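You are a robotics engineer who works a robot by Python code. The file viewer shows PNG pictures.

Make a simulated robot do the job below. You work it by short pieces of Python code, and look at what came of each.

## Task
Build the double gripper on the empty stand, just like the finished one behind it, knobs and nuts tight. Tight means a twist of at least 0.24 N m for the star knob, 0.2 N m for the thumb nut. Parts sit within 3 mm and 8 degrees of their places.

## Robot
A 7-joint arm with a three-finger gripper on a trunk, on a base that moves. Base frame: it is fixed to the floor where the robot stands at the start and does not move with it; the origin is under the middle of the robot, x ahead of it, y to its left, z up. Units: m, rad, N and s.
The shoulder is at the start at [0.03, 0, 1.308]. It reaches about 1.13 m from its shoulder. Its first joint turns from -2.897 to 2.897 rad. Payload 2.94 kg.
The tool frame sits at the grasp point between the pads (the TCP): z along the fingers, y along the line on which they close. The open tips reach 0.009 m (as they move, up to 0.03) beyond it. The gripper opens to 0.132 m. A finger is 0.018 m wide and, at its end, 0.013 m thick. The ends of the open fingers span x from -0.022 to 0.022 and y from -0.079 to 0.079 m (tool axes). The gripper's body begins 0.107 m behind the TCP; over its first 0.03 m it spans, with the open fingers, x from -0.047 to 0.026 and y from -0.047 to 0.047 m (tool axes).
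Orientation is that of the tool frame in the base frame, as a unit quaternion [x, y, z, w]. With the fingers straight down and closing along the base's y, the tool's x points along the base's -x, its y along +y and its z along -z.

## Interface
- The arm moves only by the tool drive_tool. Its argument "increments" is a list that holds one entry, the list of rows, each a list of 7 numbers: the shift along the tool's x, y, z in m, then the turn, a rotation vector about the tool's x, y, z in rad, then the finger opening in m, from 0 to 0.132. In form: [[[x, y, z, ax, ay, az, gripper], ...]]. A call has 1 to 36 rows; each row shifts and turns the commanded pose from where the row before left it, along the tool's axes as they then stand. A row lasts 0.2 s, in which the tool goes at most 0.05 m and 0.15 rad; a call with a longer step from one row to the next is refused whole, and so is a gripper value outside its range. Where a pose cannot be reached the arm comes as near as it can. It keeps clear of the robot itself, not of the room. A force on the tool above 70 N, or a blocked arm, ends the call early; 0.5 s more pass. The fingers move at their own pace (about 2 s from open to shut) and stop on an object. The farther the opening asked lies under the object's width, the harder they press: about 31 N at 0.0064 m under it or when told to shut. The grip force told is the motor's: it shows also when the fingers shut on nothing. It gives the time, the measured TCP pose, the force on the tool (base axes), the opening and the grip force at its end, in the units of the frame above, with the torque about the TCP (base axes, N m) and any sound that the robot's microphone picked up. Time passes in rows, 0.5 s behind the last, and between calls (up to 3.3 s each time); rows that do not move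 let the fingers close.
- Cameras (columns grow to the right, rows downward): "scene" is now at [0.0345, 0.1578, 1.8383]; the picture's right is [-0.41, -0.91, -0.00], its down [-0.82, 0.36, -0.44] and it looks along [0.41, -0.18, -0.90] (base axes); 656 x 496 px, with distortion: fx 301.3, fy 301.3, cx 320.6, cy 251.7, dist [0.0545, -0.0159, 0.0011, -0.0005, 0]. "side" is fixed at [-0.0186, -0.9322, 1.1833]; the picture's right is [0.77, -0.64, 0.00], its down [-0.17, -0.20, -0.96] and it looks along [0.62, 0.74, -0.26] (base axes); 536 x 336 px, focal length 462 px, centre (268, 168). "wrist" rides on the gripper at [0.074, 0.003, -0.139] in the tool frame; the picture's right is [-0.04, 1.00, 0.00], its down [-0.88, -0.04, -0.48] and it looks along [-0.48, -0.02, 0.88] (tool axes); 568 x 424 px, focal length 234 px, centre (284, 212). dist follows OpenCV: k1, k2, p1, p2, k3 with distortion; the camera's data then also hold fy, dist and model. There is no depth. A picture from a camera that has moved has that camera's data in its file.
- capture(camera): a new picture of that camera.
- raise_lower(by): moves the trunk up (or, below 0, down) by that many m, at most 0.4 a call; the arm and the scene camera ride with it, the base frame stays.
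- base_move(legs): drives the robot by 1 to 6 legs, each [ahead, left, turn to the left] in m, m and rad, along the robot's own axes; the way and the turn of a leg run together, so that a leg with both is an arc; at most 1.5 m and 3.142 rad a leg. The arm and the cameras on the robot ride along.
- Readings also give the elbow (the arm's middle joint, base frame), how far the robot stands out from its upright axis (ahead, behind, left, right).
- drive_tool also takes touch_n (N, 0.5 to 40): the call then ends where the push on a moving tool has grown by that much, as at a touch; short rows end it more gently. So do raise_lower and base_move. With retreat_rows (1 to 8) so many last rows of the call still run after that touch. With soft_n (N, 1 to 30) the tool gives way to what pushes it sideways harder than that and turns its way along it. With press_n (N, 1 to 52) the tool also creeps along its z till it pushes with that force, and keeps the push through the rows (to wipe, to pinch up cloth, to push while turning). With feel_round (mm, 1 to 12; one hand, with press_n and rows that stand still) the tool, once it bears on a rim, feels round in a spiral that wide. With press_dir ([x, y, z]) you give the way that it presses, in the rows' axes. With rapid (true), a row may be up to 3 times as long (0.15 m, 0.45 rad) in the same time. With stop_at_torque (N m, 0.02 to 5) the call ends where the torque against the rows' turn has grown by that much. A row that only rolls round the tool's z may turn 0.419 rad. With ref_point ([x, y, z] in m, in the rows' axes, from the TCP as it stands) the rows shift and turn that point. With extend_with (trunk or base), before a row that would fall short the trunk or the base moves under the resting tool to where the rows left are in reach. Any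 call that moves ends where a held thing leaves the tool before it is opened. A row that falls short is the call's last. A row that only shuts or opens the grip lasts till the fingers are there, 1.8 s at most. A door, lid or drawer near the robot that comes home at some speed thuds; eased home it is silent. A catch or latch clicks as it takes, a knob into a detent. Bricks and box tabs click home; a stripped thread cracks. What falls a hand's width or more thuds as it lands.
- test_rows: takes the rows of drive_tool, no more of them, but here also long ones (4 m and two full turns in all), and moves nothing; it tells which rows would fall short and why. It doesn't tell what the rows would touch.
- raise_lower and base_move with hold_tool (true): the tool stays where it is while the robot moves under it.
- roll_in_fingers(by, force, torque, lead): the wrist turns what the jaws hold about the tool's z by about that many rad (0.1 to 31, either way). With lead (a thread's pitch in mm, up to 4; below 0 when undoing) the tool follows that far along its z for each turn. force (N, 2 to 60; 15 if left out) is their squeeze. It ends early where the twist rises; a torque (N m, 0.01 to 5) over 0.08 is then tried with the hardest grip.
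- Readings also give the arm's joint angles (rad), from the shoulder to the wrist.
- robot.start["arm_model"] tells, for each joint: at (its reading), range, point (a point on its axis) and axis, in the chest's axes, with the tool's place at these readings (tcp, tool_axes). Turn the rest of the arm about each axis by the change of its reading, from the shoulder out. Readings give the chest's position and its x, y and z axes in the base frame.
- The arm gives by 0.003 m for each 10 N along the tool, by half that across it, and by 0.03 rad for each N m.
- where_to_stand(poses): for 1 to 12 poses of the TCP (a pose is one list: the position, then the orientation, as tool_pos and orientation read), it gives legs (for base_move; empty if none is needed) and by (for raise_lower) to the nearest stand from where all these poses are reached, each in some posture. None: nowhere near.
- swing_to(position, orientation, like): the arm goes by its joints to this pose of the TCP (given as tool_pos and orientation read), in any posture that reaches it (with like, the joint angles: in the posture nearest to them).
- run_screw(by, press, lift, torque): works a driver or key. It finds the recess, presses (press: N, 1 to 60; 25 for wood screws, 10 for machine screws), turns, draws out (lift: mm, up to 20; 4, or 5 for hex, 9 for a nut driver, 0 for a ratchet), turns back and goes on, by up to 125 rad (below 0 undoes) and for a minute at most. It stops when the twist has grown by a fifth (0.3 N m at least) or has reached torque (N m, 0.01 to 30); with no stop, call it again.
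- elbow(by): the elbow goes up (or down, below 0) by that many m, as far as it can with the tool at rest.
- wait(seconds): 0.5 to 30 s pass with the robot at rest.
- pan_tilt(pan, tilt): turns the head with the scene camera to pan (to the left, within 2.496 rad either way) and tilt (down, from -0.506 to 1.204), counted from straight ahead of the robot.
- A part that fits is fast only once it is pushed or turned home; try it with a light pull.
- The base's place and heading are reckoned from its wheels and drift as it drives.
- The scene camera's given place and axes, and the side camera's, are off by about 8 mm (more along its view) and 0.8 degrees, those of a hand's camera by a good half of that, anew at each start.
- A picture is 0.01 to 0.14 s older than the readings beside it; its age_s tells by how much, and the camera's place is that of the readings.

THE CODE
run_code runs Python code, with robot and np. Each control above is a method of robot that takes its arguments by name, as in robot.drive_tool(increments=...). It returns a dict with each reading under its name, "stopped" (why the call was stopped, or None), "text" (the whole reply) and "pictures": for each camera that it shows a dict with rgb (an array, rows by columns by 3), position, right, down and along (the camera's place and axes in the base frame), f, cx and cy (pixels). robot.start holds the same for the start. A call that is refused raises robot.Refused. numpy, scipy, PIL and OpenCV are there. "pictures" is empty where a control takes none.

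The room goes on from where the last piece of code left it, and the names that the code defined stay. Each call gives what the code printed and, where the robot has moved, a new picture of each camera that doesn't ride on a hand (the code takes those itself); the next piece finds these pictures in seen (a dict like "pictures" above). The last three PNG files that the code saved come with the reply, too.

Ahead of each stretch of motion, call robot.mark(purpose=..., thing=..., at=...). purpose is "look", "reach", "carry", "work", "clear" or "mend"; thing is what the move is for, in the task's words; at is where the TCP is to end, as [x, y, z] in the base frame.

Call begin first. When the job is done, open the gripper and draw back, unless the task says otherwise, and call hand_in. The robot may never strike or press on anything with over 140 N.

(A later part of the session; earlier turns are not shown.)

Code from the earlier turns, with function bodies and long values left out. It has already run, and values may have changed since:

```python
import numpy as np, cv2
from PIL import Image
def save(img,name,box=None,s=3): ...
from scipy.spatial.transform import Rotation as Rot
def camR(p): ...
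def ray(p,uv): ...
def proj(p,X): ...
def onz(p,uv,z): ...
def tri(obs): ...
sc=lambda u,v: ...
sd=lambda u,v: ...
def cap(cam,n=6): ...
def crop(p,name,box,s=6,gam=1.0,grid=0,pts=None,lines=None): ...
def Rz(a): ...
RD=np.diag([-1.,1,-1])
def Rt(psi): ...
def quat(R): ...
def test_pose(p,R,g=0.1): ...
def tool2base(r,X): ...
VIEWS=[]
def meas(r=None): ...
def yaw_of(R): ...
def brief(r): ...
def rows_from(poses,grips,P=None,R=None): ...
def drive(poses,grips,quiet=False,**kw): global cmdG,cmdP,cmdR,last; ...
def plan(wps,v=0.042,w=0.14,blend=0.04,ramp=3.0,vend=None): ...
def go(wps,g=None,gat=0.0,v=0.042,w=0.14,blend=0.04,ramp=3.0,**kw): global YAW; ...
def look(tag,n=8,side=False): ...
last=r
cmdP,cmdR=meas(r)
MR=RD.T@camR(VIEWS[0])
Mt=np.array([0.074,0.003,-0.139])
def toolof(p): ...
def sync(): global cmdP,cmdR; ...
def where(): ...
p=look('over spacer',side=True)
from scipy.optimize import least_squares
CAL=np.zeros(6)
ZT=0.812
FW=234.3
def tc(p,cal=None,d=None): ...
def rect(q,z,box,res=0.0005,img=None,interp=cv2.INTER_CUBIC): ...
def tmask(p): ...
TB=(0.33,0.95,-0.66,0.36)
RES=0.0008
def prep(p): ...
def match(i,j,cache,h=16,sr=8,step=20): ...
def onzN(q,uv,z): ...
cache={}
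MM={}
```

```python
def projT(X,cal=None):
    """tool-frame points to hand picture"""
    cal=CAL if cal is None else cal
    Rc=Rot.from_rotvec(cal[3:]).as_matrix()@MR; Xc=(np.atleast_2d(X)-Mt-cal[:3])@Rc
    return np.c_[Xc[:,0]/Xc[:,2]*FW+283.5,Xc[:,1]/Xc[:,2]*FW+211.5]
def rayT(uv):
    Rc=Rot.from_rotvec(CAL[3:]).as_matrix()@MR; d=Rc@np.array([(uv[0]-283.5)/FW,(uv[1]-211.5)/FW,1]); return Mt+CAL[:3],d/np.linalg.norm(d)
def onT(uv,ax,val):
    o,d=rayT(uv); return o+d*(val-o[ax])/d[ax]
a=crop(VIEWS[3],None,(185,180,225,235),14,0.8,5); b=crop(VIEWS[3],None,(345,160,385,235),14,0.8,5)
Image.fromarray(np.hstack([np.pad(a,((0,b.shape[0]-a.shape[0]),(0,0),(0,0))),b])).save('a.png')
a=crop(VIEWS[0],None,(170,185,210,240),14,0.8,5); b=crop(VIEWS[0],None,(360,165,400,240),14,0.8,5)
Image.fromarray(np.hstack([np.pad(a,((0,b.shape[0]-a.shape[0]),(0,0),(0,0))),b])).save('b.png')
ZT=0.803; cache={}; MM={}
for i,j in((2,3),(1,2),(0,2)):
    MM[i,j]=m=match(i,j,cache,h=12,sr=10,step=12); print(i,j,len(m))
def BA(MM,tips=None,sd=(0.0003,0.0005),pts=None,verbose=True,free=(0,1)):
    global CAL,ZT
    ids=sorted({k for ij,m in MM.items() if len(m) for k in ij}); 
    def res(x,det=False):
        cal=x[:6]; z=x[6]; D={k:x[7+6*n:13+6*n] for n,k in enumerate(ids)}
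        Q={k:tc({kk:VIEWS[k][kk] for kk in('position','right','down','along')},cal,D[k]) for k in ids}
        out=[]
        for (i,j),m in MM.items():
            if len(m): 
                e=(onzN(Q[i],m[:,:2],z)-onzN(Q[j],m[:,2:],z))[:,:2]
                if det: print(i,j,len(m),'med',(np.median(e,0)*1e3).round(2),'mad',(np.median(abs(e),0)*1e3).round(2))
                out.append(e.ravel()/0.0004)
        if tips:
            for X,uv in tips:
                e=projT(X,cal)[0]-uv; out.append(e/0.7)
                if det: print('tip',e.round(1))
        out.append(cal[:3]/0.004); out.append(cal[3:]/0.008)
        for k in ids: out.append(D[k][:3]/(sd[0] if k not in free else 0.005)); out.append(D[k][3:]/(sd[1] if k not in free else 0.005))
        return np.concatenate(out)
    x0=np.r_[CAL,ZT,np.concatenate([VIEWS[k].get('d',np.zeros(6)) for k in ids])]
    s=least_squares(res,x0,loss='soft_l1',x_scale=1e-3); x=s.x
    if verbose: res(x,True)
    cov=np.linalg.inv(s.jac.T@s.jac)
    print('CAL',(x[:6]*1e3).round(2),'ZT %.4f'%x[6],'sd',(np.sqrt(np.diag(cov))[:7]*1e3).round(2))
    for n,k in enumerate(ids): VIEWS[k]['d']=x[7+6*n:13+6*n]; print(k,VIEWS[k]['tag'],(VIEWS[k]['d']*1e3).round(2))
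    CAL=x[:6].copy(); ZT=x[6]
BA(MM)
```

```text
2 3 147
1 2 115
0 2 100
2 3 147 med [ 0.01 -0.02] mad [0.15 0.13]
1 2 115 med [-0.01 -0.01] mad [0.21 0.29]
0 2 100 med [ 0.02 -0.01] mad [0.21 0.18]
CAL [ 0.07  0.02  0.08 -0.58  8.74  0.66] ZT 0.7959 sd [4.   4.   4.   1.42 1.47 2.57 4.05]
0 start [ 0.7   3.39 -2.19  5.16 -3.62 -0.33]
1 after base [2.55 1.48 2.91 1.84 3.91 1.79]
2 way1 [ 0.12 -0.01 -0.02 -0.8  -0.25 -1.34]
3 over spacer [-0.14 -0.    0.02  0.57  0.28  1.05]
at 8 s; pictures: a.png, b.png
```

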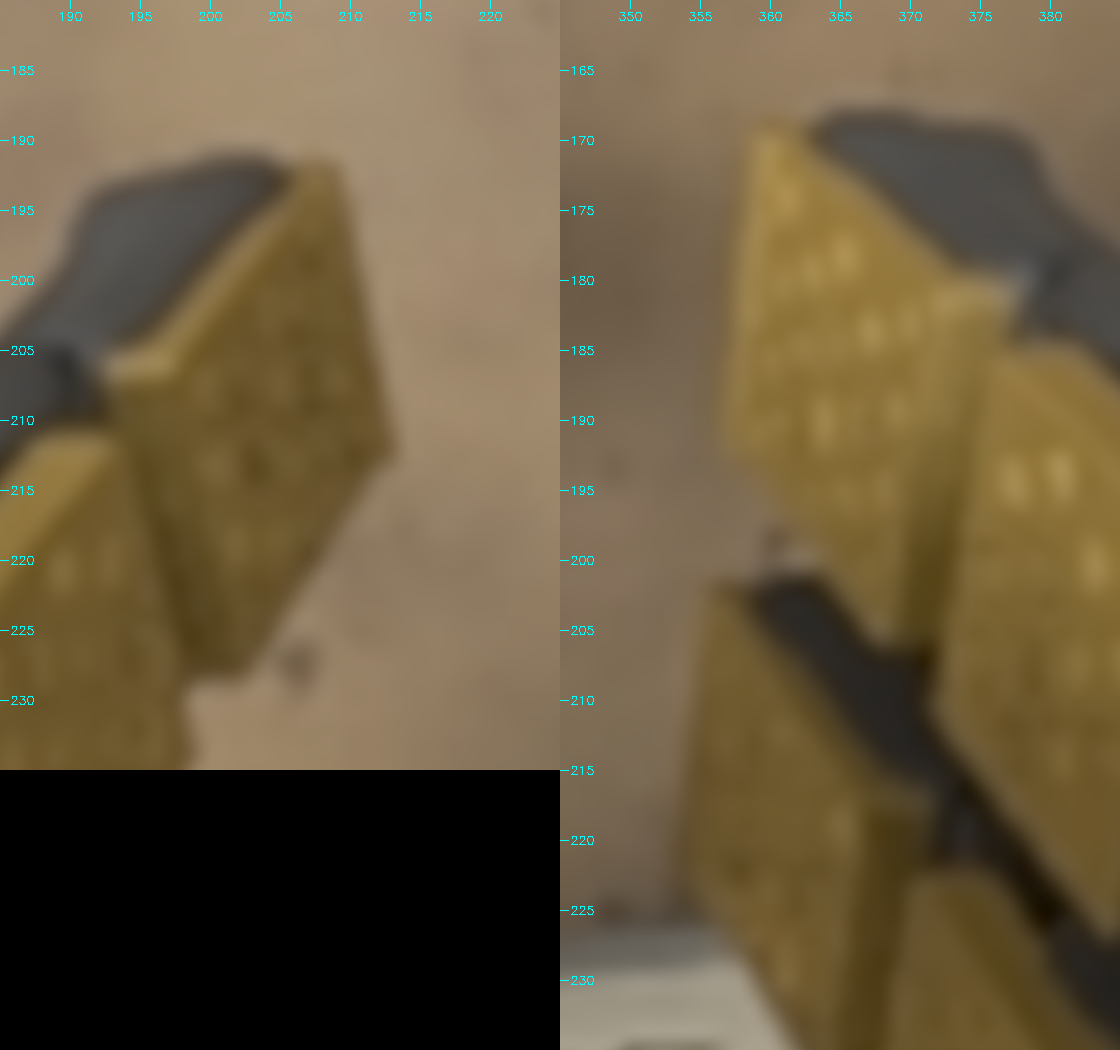

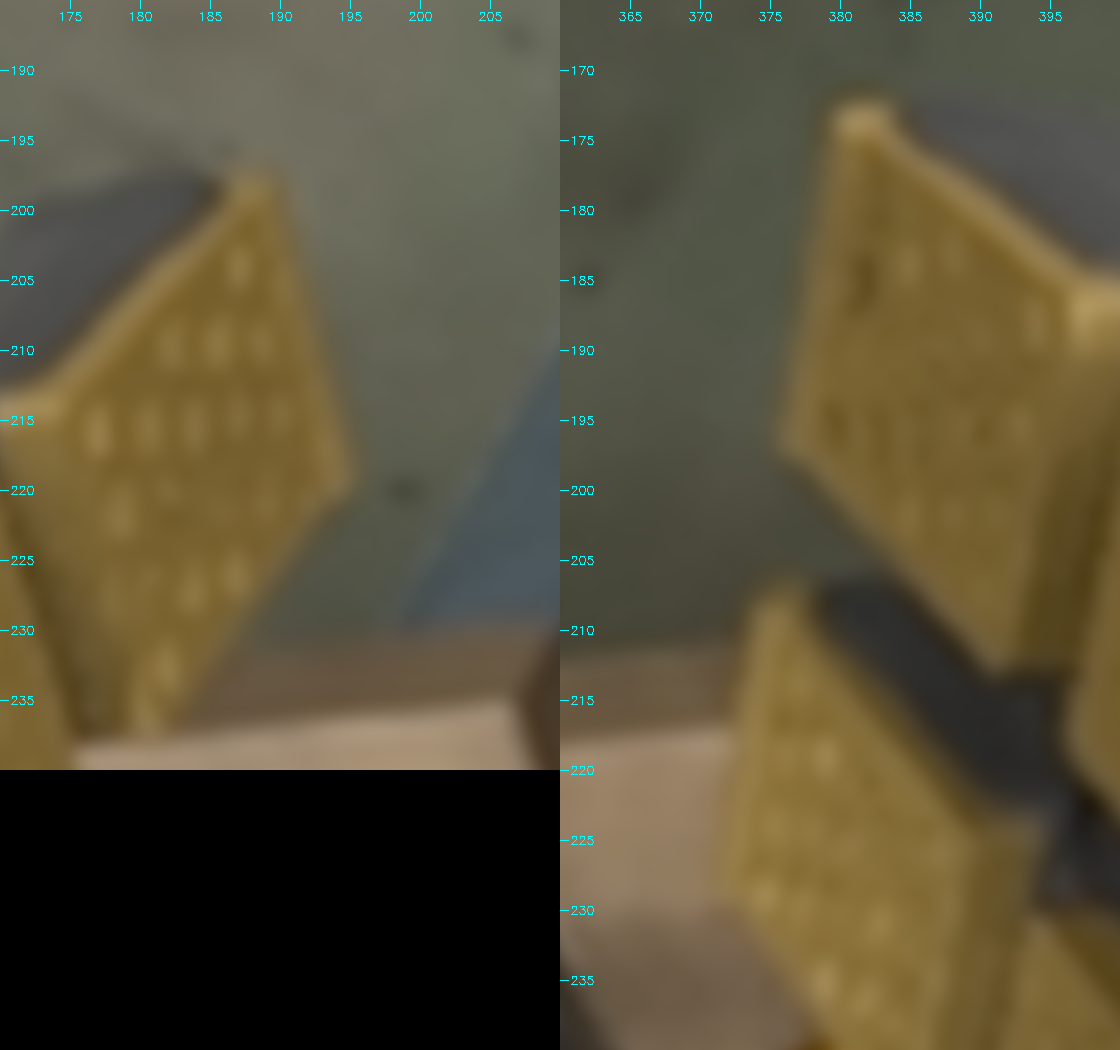

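```python
def tipX(w,z): return np.array([[0.009,-w/2,z],[-0.009,-w/2,z],[0.022,w/2,z],[0.004,w/2,z],[-0.004,w/2,z],[-0.022,w/2,z]])
t0=np.array([(189.6,197.2),(195.3,219.8),(379.6,172.2),(375.7,197.0),(373.8,207.3),(370.8,229)])
t3=np.array([(209.2,191.3),(213.5,212.3),(358.8,168.3),(356.3,192),(355.3,201.5),(353.0,222)])
TIPS=list(zip(tipX(0.1322,0.009),t0))
BA(MM,TIPS,sd=(0.0007,0.002))
def fit_tip(t,w):
    s=least_squares(lambda x:(projT(tipX(x[1],x[0]))-t).ravel(),[0.02,w]); s2=least_squares(lambda x:(projT(tipX(w,x[0]))-t).ravel(),[0.02])
    print('free',s.x.round(4),s.fun.round(1),'fixed w',s2.x.round(4),s2.fun.round(1))
fit_tip(t3,0.11); fit_tip(t0,0.1322)
crop(VIEWS[3],'a.png',(230,135,340,215),12,0.8,5)
crop(VIEWS[3]['side'],'b.png',(370,110,480,255),9,0.8,10)
```

```text
2 3 147 med [ 0.01 -0.03] mad [0.15 0.13]
1 2 115 med [-0.02 -0.01] mad [0.2  0.28]
0 2 100 med [ 0.02 -0.  ] mad [0.2  0.19]
tip [-0.   0.3]
tip [-0.3 -0.3]
tip [-0.1  0.6]
tip [0.  0.1]
tip [ 0.3 -0.1]
tip [ 0.  -0.7]
CAL [ 1.27  0.67 -3.93  0.31  9.02 -2.2 ] ZT 0.8014 sd [0.48 0.51 0.56 2.02 2.28 2.98 1.81]
0 start [ 2.57  2.28 -2.88  4.86 -4.24 -1.52]
1 after base [4.2  1.28 2.39 1.03 2.81 0.45]
2 way1 [ 0.52  0.05 -0.12 -2.1  -0.35 -1.43]
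3 over spacer [-0.79 -0.12  0.13  0.8   0.77  2.17]
free [0.0195 0.1103] [-0.2 -0.1 -0.2  0.1  0.   0.4 -0.1 -0.1 -0.2  0.  -0.2 -0.2] fixed w [0.0193] [-0.1 -0.  -0.   0.2 -0.1  0.5 -0.2  0.  -0.3  0.1 -0.3 -0.1]
free [0.0089 0.132 ] [ 0.1  0.4 -0.2 -0.3 -0.2  0.6 -0.1  0.2  0.2 -0.  -0.1 -0.6] fixed w [0.009] [-0.   0.3 -0.3 -0.3 -0.1  0.6  0.   0.1  0.3 -0.1  0.  -0.7]
at 8 s; pictures: a.png, b.png
```

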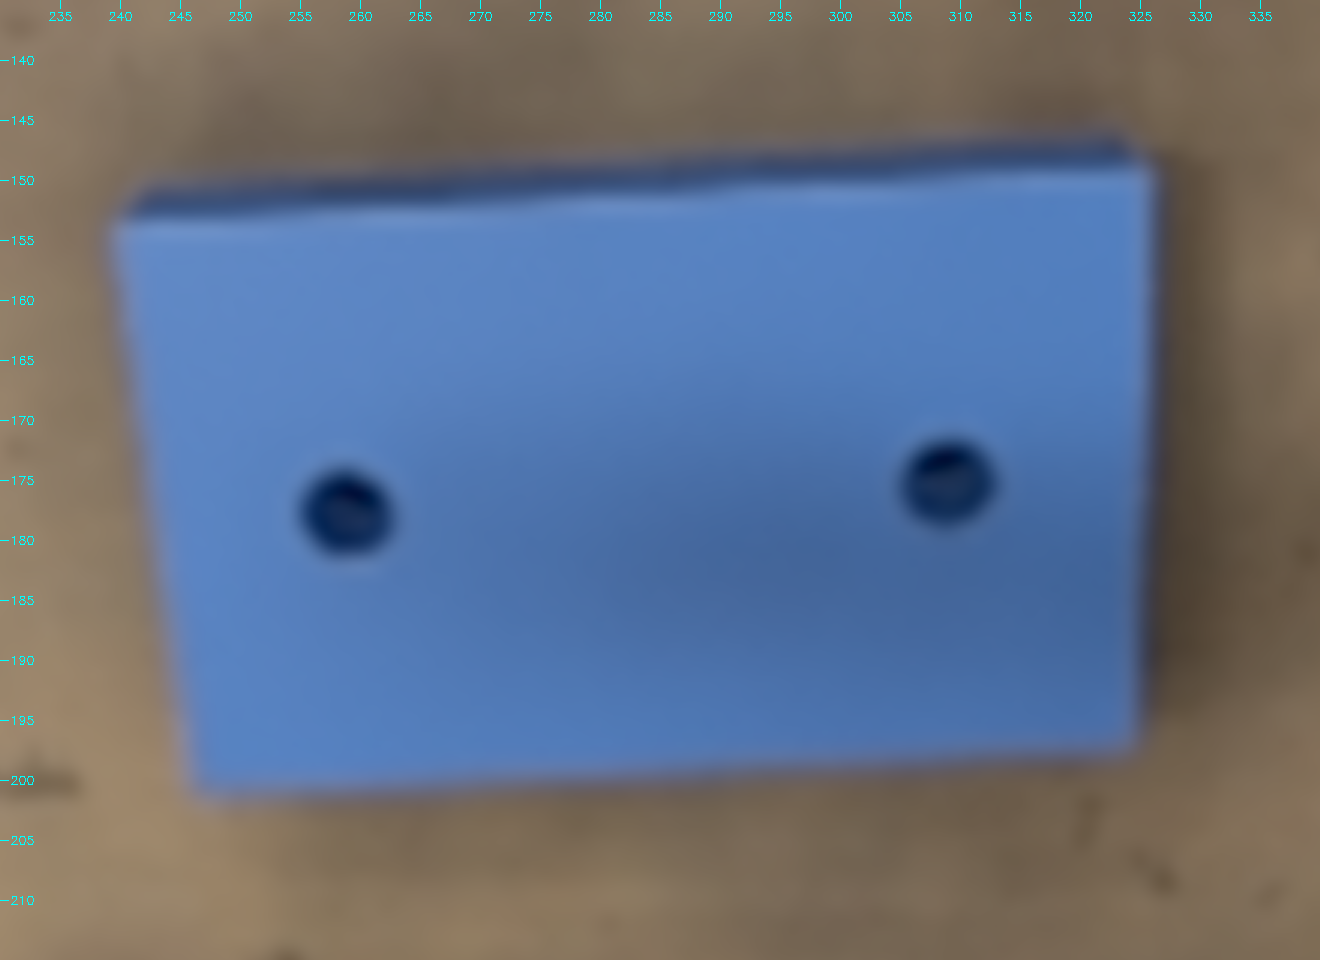

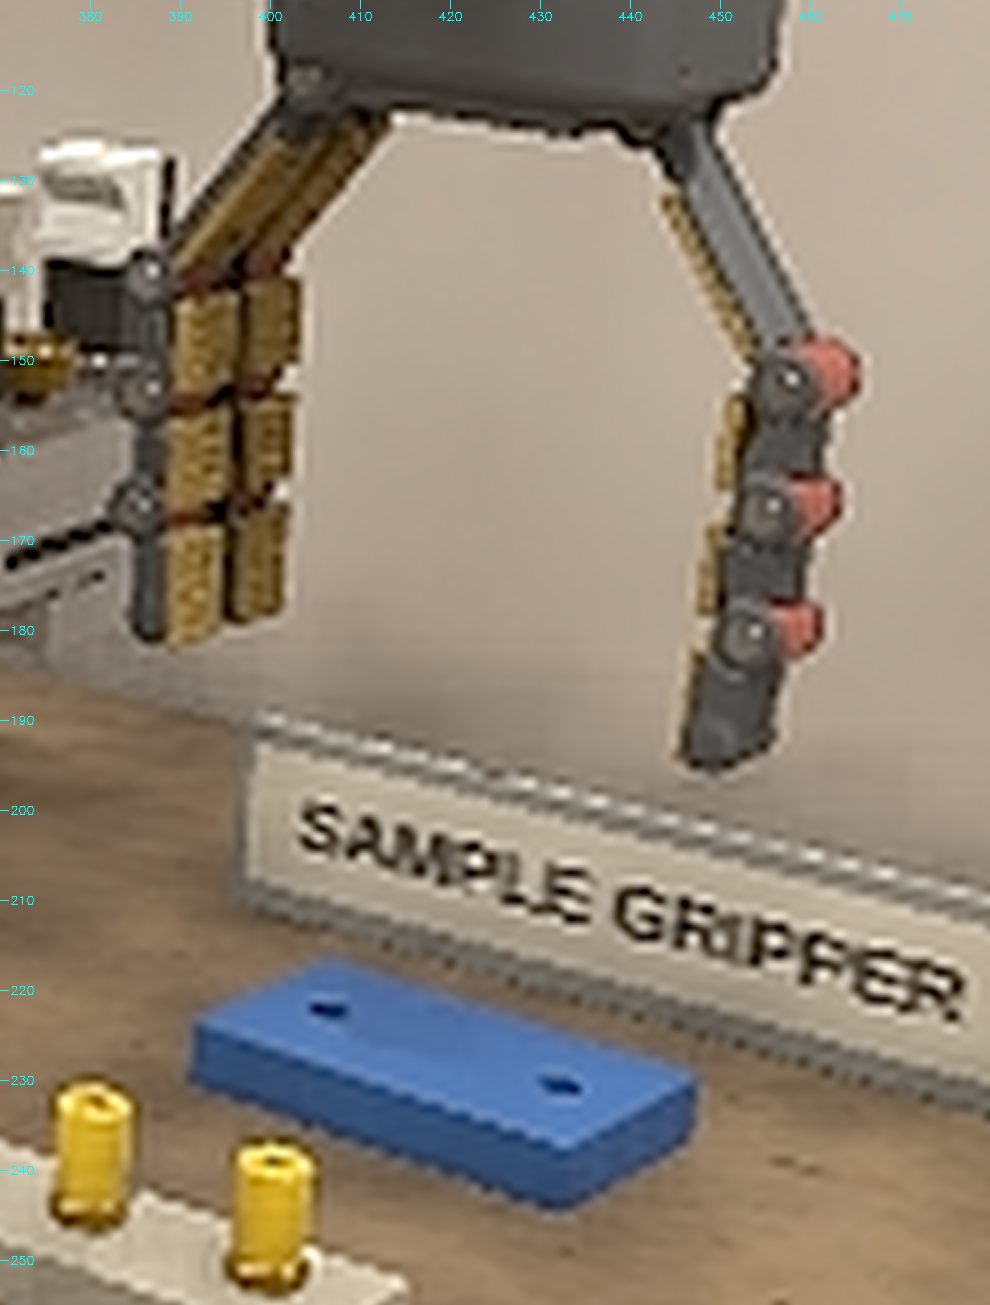

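```python
def tipz(w): return 0.03-(0.057-np.sqrt(0.057**2-(w/2-0.022)**2))
q=tc(VIEWS[3])
c=np.array([onz(q,uv,ZT+0.014) for uv in [(239.3,153.3),(326.3,148.8),(325,197.8),(246,201.7)]])
h=np.array([onz(q,uv,ZT+0.014) for uv in [(259,177.7),(309,175.2)]])
def ang(d): return np.degrees(np.arctan2(-d[0],d[1]))
print(c.round(4),np.linalg.norm(np.diff(np.vstack([c,c[:1]]),axis=0),axis=1),c.mean(0),h,np.linalg.norm(h[1]-h[0]),ang(h[1]-h[0]),ang(c[1]-c[0]),ang(c[2]-c[3]))
print(tri([(tc(VIEWS[2]),(306.3,252.7)),(q,(259,177.7))]))
def adopt(p):
    global cmdP,cmdR
    q=tc(p); print('  true',q['P'].round(4),'yaw %.2f'%yaw_of(q['R']),'tilt',q['R'][:2,2].round(4),'| cmd-true mm',((cmdP-q['P'])*1e3).round(2),'mrad',(Rot.from_matrix(cmdR@q['R'].T).as_rotvec()*1e3).round(1)); cmdP,cmdR=q['P'].copy(),q['R'].copy()
adopt(VIEWS[3])
ctr=c.mean(0); yw=ang(h[1]-h[0])
go([([ctr[0],ctr[1],0.88],yw),([ctr[0],ctr[1],ZT+0.033],yw)],g=0.104,v=0.03)
p=look('at spacer',side=True)
save(p['rgb'],'a.png',None,2.5)
```

```text
[[ 0.7429 -0.5122  0.8154]
 [ 0.7405 -0.42    0.8154]
 [ 0.7971 -0.4182  0.8154]
 [ 0.7997 -0.5107  0.8154]] [0.09219175 0.05663257 0.09255183 0.05683647] [ 0.77006423 -0.46528036  0.81540808] [[ 0.7705922  -0.49327557  0.81540808]
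 [ 0.76911554 -0.43753563  0.81540808]] 0.05575949404273629 1.5175230324423075 1.4840800889349453 1.6111451123150318
(array([ 0.77045083, -0.49335011,  0.81606731]), [array([ 0.1, -0. ]), array([-0.1,  0.1])])
  true [ 0.7584 -0.4663  0.9215] yaw 0.91 tilt [-0.005   0.0042] | cmd-true mm [-1.35  2.34 -1.51] mrad [-4.2 -5.   1.6]
t 9.0 pos [ 0.7709 -0.4683  0.8355] yaw 1.37 tilt [-0.0021  0.006 ] F [0.6, 0.0, 4.0] T [0.3, 0.04, 0.0] w 0.1043 gf 1.3 stop None
   cmd-meas mm [-0.8  3.  -1.1] rot [-0.006  -0.0021  0.0025] j [0.433, 1.162, 0.356, 0.824, 0.009, 0.798, -0.464] chest [0.057, -0.1512, 1.3073]
   > joints allow a turn about the tool's z of: [3.316, -2.443]
view 4 at spacer cam in tool [ 0.0734  0.0048 -0.1385] [-0.3843 -0.4024  1.5784]
at 9 s; pictures: scene, side, a.png
```

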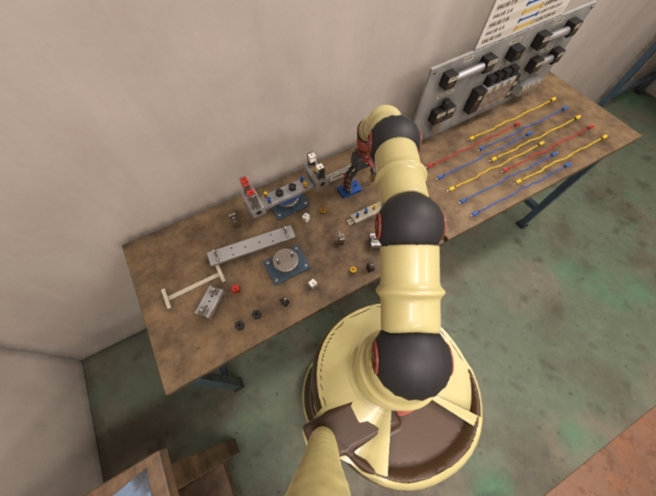

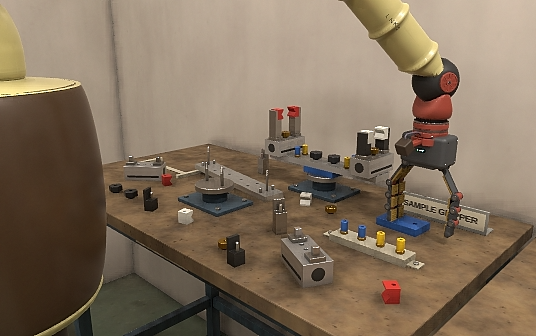

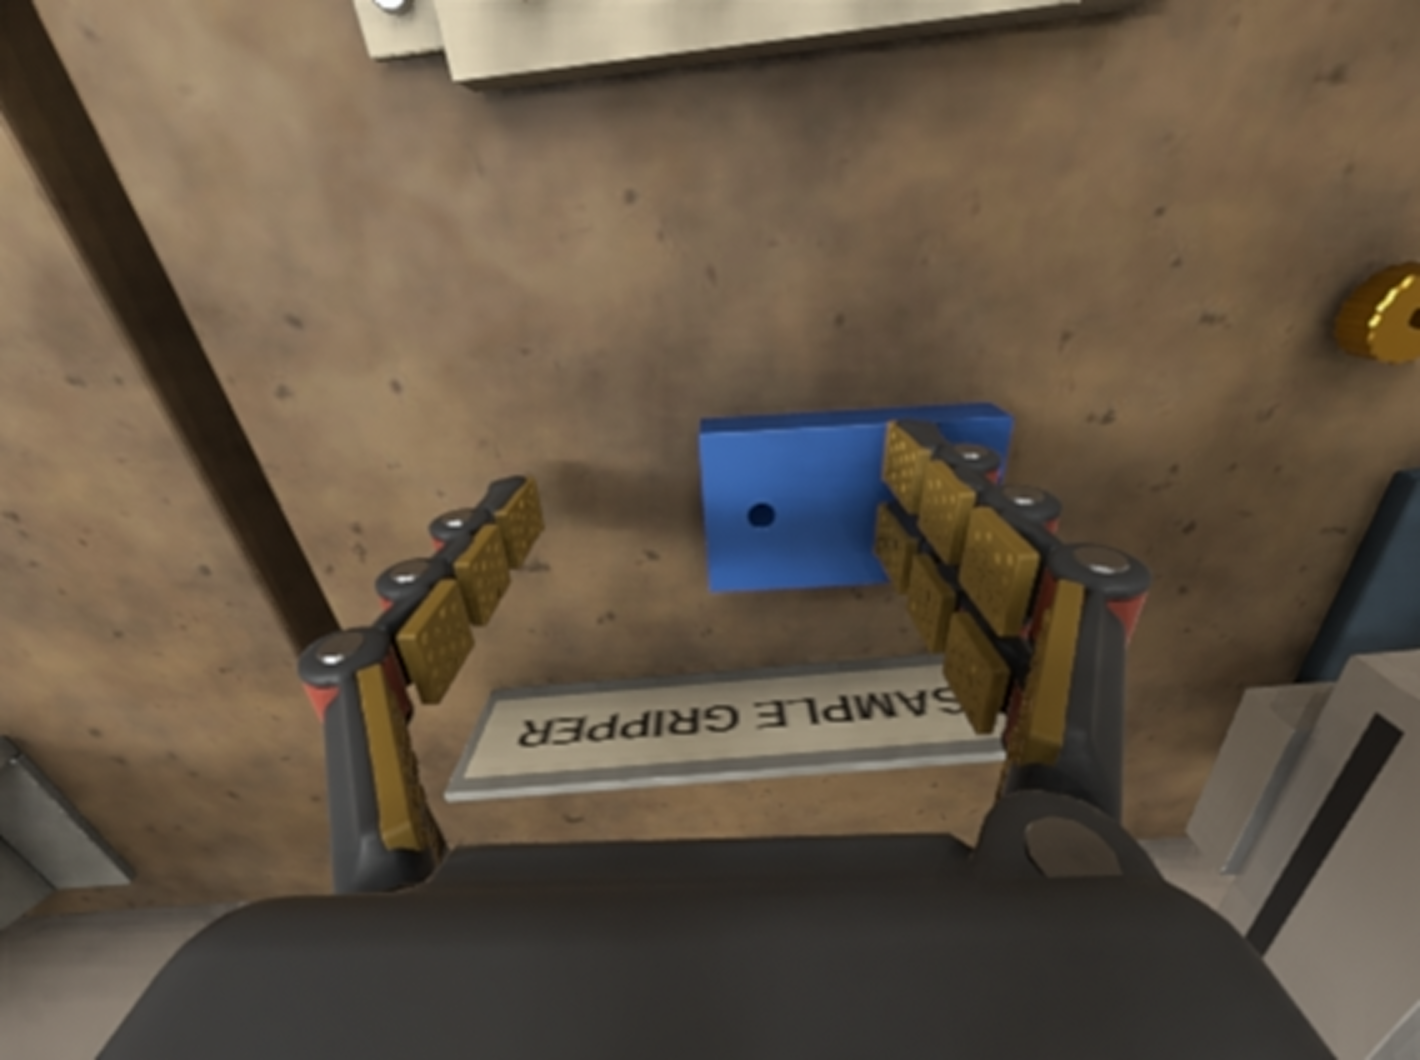

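```python
cache={}; MM={}
for i,j in((2,3),(1,2),(0,2),(3,4),(2,4)):
    MM[i,j]=m=match(i,j,cache,h=12,sr=10,step=12)
BA(MM,TIPS,sd=(0.0007,0.002))
d=np.abs(VIEWS[4]['side']['f32']-VIEWS[1]['side']['f32']).mean(2)
save(np.clip(d*6,0,255).astype(np.uint8),'b.png',None,2.5)
crop(VIEWS[4],'a.png',(265,150,415,245),10,0.8,5)
crop(VIEWS[4]['side'],'c.png',(350,150,480,255),10,0.8,10)
```

```text
2 3 144 med [ 0.01 -0.03] mad [0.14 0.14]
1 2 121 med [-0.01 -0.02] mad [0.21 0.23]
0 2 103 med [-0.   -0.03] mad [0.22 0.18]
3 4 252 med [0.   0.01] mad [0.07 0.07]
2 4 99 med [-0.02 -0.01] mad [0.19 0.16]
tip [-0.   0.3]
tip [-0.3 -0.4]
tip [-0.1  0.6]
tip [0.  0.2]
tip [ 0.3 -0.1]
tip [ 0.  -0.7]
CAL [ 1.11  0.6  -4.01  0.18 10.06 -2.73] ZT 0.7994 sd [0.44 0.43 0.55 1.57 1.93 2.82 1.66]
0 start [ 0.42  2.39 -2.27  5.68 -4.88 -2.21]
1 after base [ 2.06  0.73  2.04  1.72  0.3  -0.06]
2 way1 [ 0.6   0.16 -0.15 -2.43 -0.25 -2.32]
3 over spacer [ 0.08  0.15 -0.7   0.69  0.57  1.12]
4 at spacer [-1.01 -0.41  1.77 -0.01  0.5   1.43]
at 9 s; pictures: b.png, a.png, c.png
```

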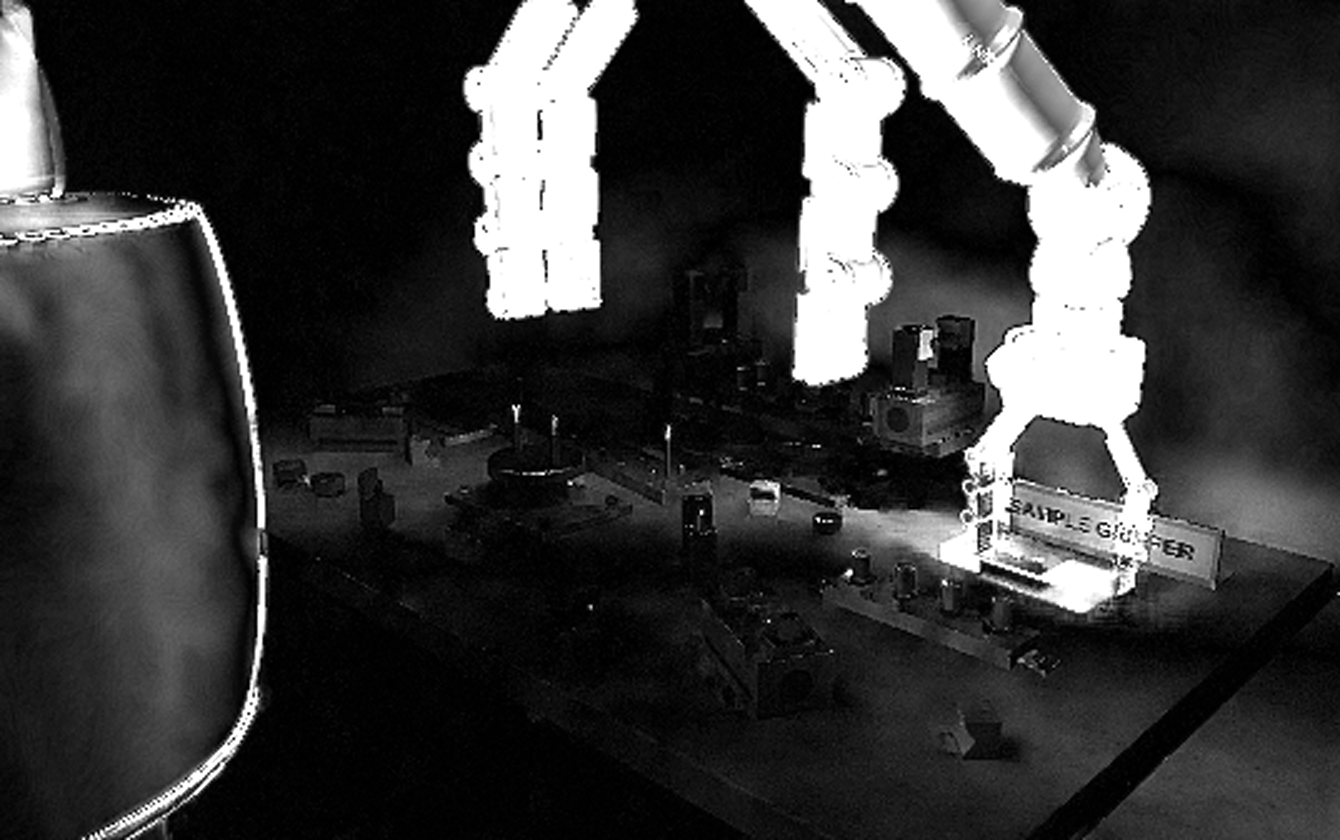

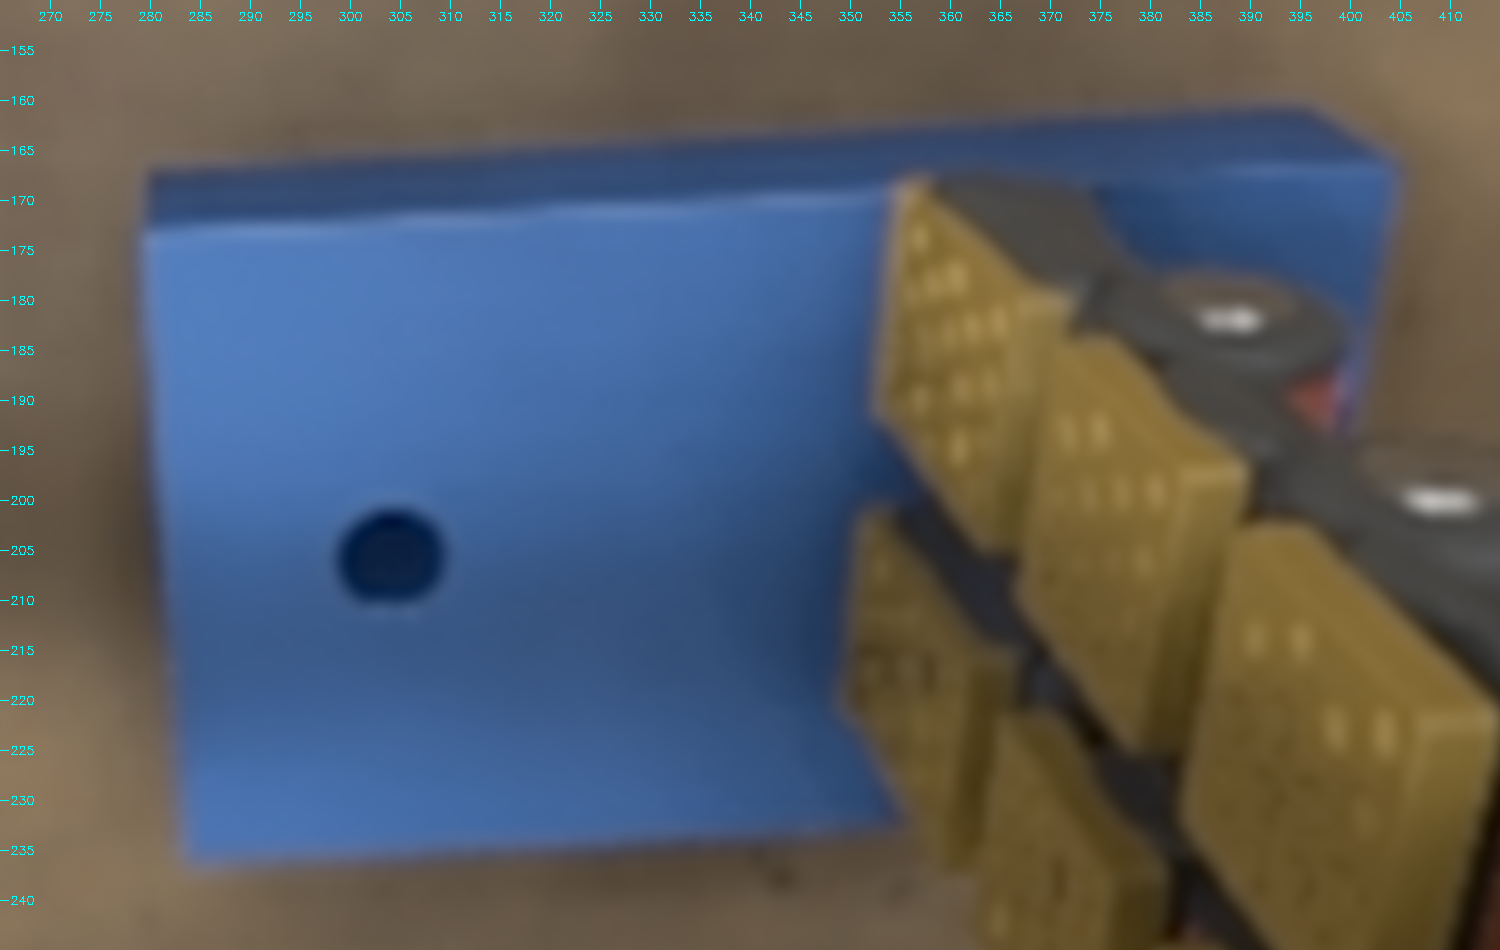

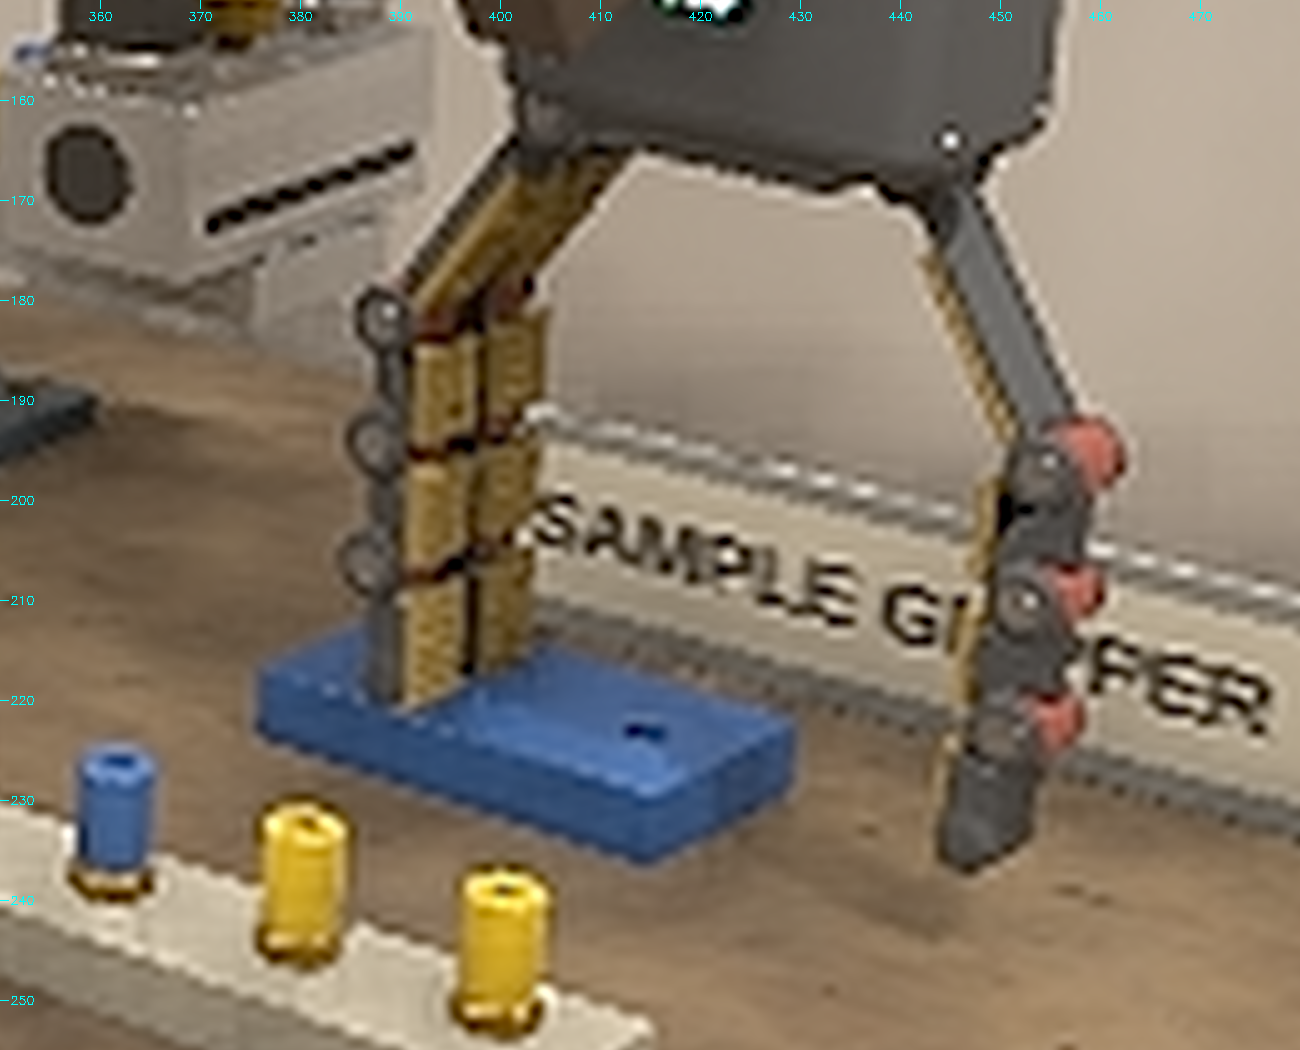

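```python
q=tc(VIEWS[4])
uvs=[(279,172.8),(405,165.8),(283.3,236.6),(304.1,205.7)]
cT=np.array([onT(uv,2,tipz(0.1043)) for uv in uvs]); print(cT.round(4),np.linalg.norm(cT[1]-cT[0]),np.linalg.norm(cT[2]-cT[0]))
cw=q['P']+cT@q['R'].T; print(cw.round(4),cw[:,2]-ZT)
c=np.array([onz(q,uv,ZT+0.014) for uv in uvs]); print(c.round(4),np.linalg.norm(c[1]-c[0]),np.linalg.norm(c[2]-c[0]))
ctr=(c[1]+c[2])/2; yw=ang(c[1]-c[0]); print(ctr,yw)
adopt(VIEWS[4])
robot.mark(purpose='mend',thing='blue spacer plate',at=[ctr[0],ctr[1],0.83])
go([(cmdP+[0,0,0.016],yw),([ctr[0],ctr[1],cmdP[2]+0.016],yw),([ctr[0],ctr[1],ZT+0.039],yw)],g=0.108,gat=0.2,v=0.02,blend=0.012)
p=look('at spacer 2',side=True)
save(p['rgb'],'a.png',None,2.5)
```

```text
[[ 0.0206 -0.0021  0.0214]
 [ 0.0222  0.0887  0.0214]
 [-0.0353 -0.0012  0.0214]
 [-0.0069  0.0163  0.0214]] 0.09075650044920416 0.05584623632929321
[[ 0.7505 -0.4694  0.8157]
 [ 0.7467 -0.3788  0.8162]
 [ 0.8063 -0.4672  0.8158]
 [ 0.7776 -0.4505  0.8158]] [0.01625976 0.0168123  0.01634718 0.01641224]
[[ 0.7512 -0.4695  0.8134]
 [ 0.7476 -0.3773  0.8134]
 [ 0.8079 -0.4672  0.8134]
 [ 0.7788 -0.4502  0.8134]] 0.09229398217698956 0.056673721925002765
[ 0.77772861 -0.42225014  0.81342433] 2.2744391511337962
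  true [ 0.771  -0.467   0.8371] yaw 1.36 tilt [0.0013 0.0061] | cmd-true mm [-0.93  1.72 -2.69] mrad [-6.2  1.3  2.8]
t 10.6 pos [ 0.7765 -0.4221  0.8353] yaw 2.40 tilt [ 0.0082 -0.0078] F [1.4, -0.1, 3.3] T [0.19, 0.04, -0.07] w 0.1087 gf 0.5 stop None
   cmd-meas mm [ 1.2 -0.2  3.1] rot [ 0.0078  0.0082 -0.0023] j [0.372, 1.112, 0.393, 0.88, -0.003, 0.744, -0.412] chest [0.0568, -0.1511, 1.3067]
   > joints allow a turn about the tool's z of: [3.316, -2.443]
view 5 at spacer 2 cam in tool [ 0.0731  0.0041 -0.1381] [-0.3829 -0.3983  1.5808]
at 11 s; pictures: scene, side, a.png
```

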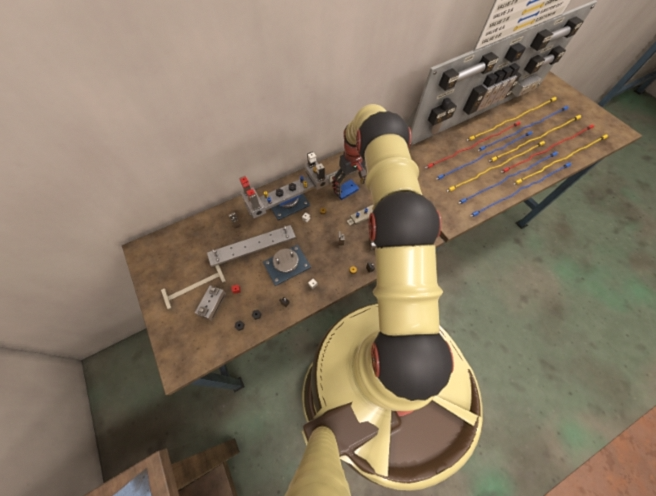

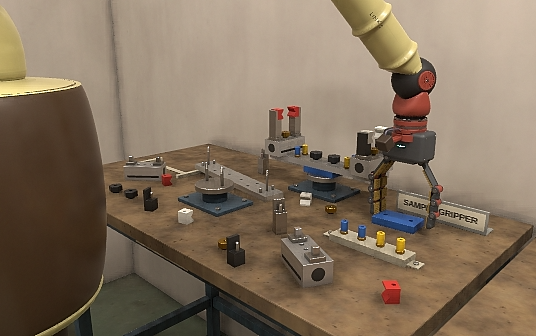

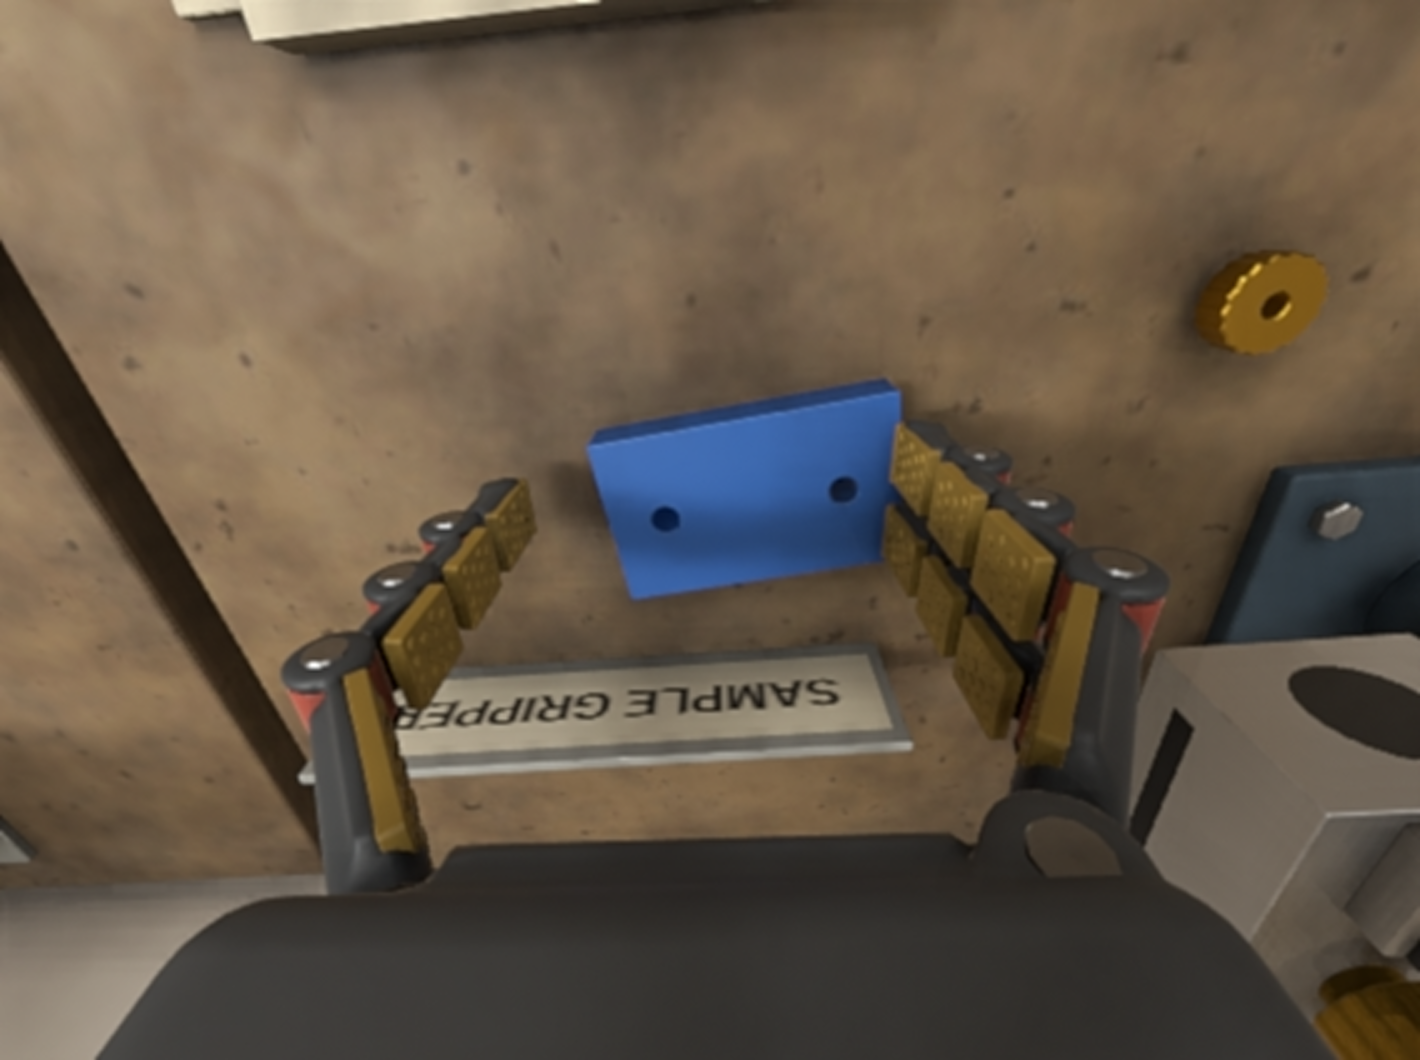

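```python
def localize(k,refs=None,sr=10,show=True,sd=(0.002,0.004)):
    """place hand picture k against earlier ones by the bench texture"""
    p=VIEWS[k]; q=tc(p)
    if refs is None:
        c=[(np.linalg.norm(tc(VIEWS[j])['P']-q['P'])+0.001*abs((yaw_of(tc(VIEWS[j])['R'])-yaw_of(q['R'])+180)%360-180),j) for j in range(2,len(VIEWS)) if j!=k and 'd' in VIEWS[j]]
        refs=[j for _,j in sorted(c)[:5]]
    small={kk:p[kk] for kk in('position','right','down','along')}
    for it in range(2):
        cache.pop(k,None); W=[];U=[]
        for j in refs:
            m=match(j,k,cache,h=12,sr=sr if it==0 else 4,step=12); 
            if len(m)>=4: MM[j,k]=m; W.append(onzN(tc(VIEWS[j]),m[:,:2],ZT)); U.append(m[:,2:])
        if not W: print('no matches'); return
        W=np.vstack(W);U=np.vstack(U)
        f=lambda d:np.r_[((onzN(tc(small,None,d),U,ZT)-W)[:,:2]).ravel()/0.0003,d[:3]/sd[0],d[3:]/sd[1]]
        s=least_squares(f,p.get('d',np.zeros(6)),loss='soft_l1',x_scale=1e-3); p['d']=s.x
    cache.pop(k,None)
    if show: print('  loc',k,'refs',refs,'n',len(W),'d',(s.x*1e3).round(2),'mad %.2f'%(np.median(abs(s.fun[:-6]))*0.3),'sd',(np.sqrt(np.diag(np.linalg.inv(s.jac.T@s.jac)))*1e3).round(2))
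def state(p):
    q=tc(p); print('  true',q['P'].round(4),'yaw %.2f'%yaw_of(q['R']),'tilt',q['R'][:2,2].round(4),'| cmd-true mm',((cmdP-q['P'])*1e3).round(2),'mrad',(Rot.from_matrix(cmdR@q['R'].T).as_rotvec()*1e3).round(1))
cache={}
localize(5); state(VIEWS[5])
crop(VIEWS[5],'a.png',(225,145,375,245),10,0.8,5)
crop(VIEWS[5]['side'],'c.png',(345,160,460,250),12,0.8,10)
```

```text
loc 5 refs [4, 3, 2] n 601 d [-0.43 -1.38  1.96  0.58  0.26  1.45] mad 0.07 sd [0.03 0.03 0.03 0.26 0.55 0.13]
  true [ 0.777  -0.4223  0.8364] yaw 2.31 tilt [ 0.0081 -0.0049] | cmd-true mm [0.73 0.02 2.04] mrad [ 5.   8.1 -0.7]
at 11 s; pictures: a.png, c.png
```

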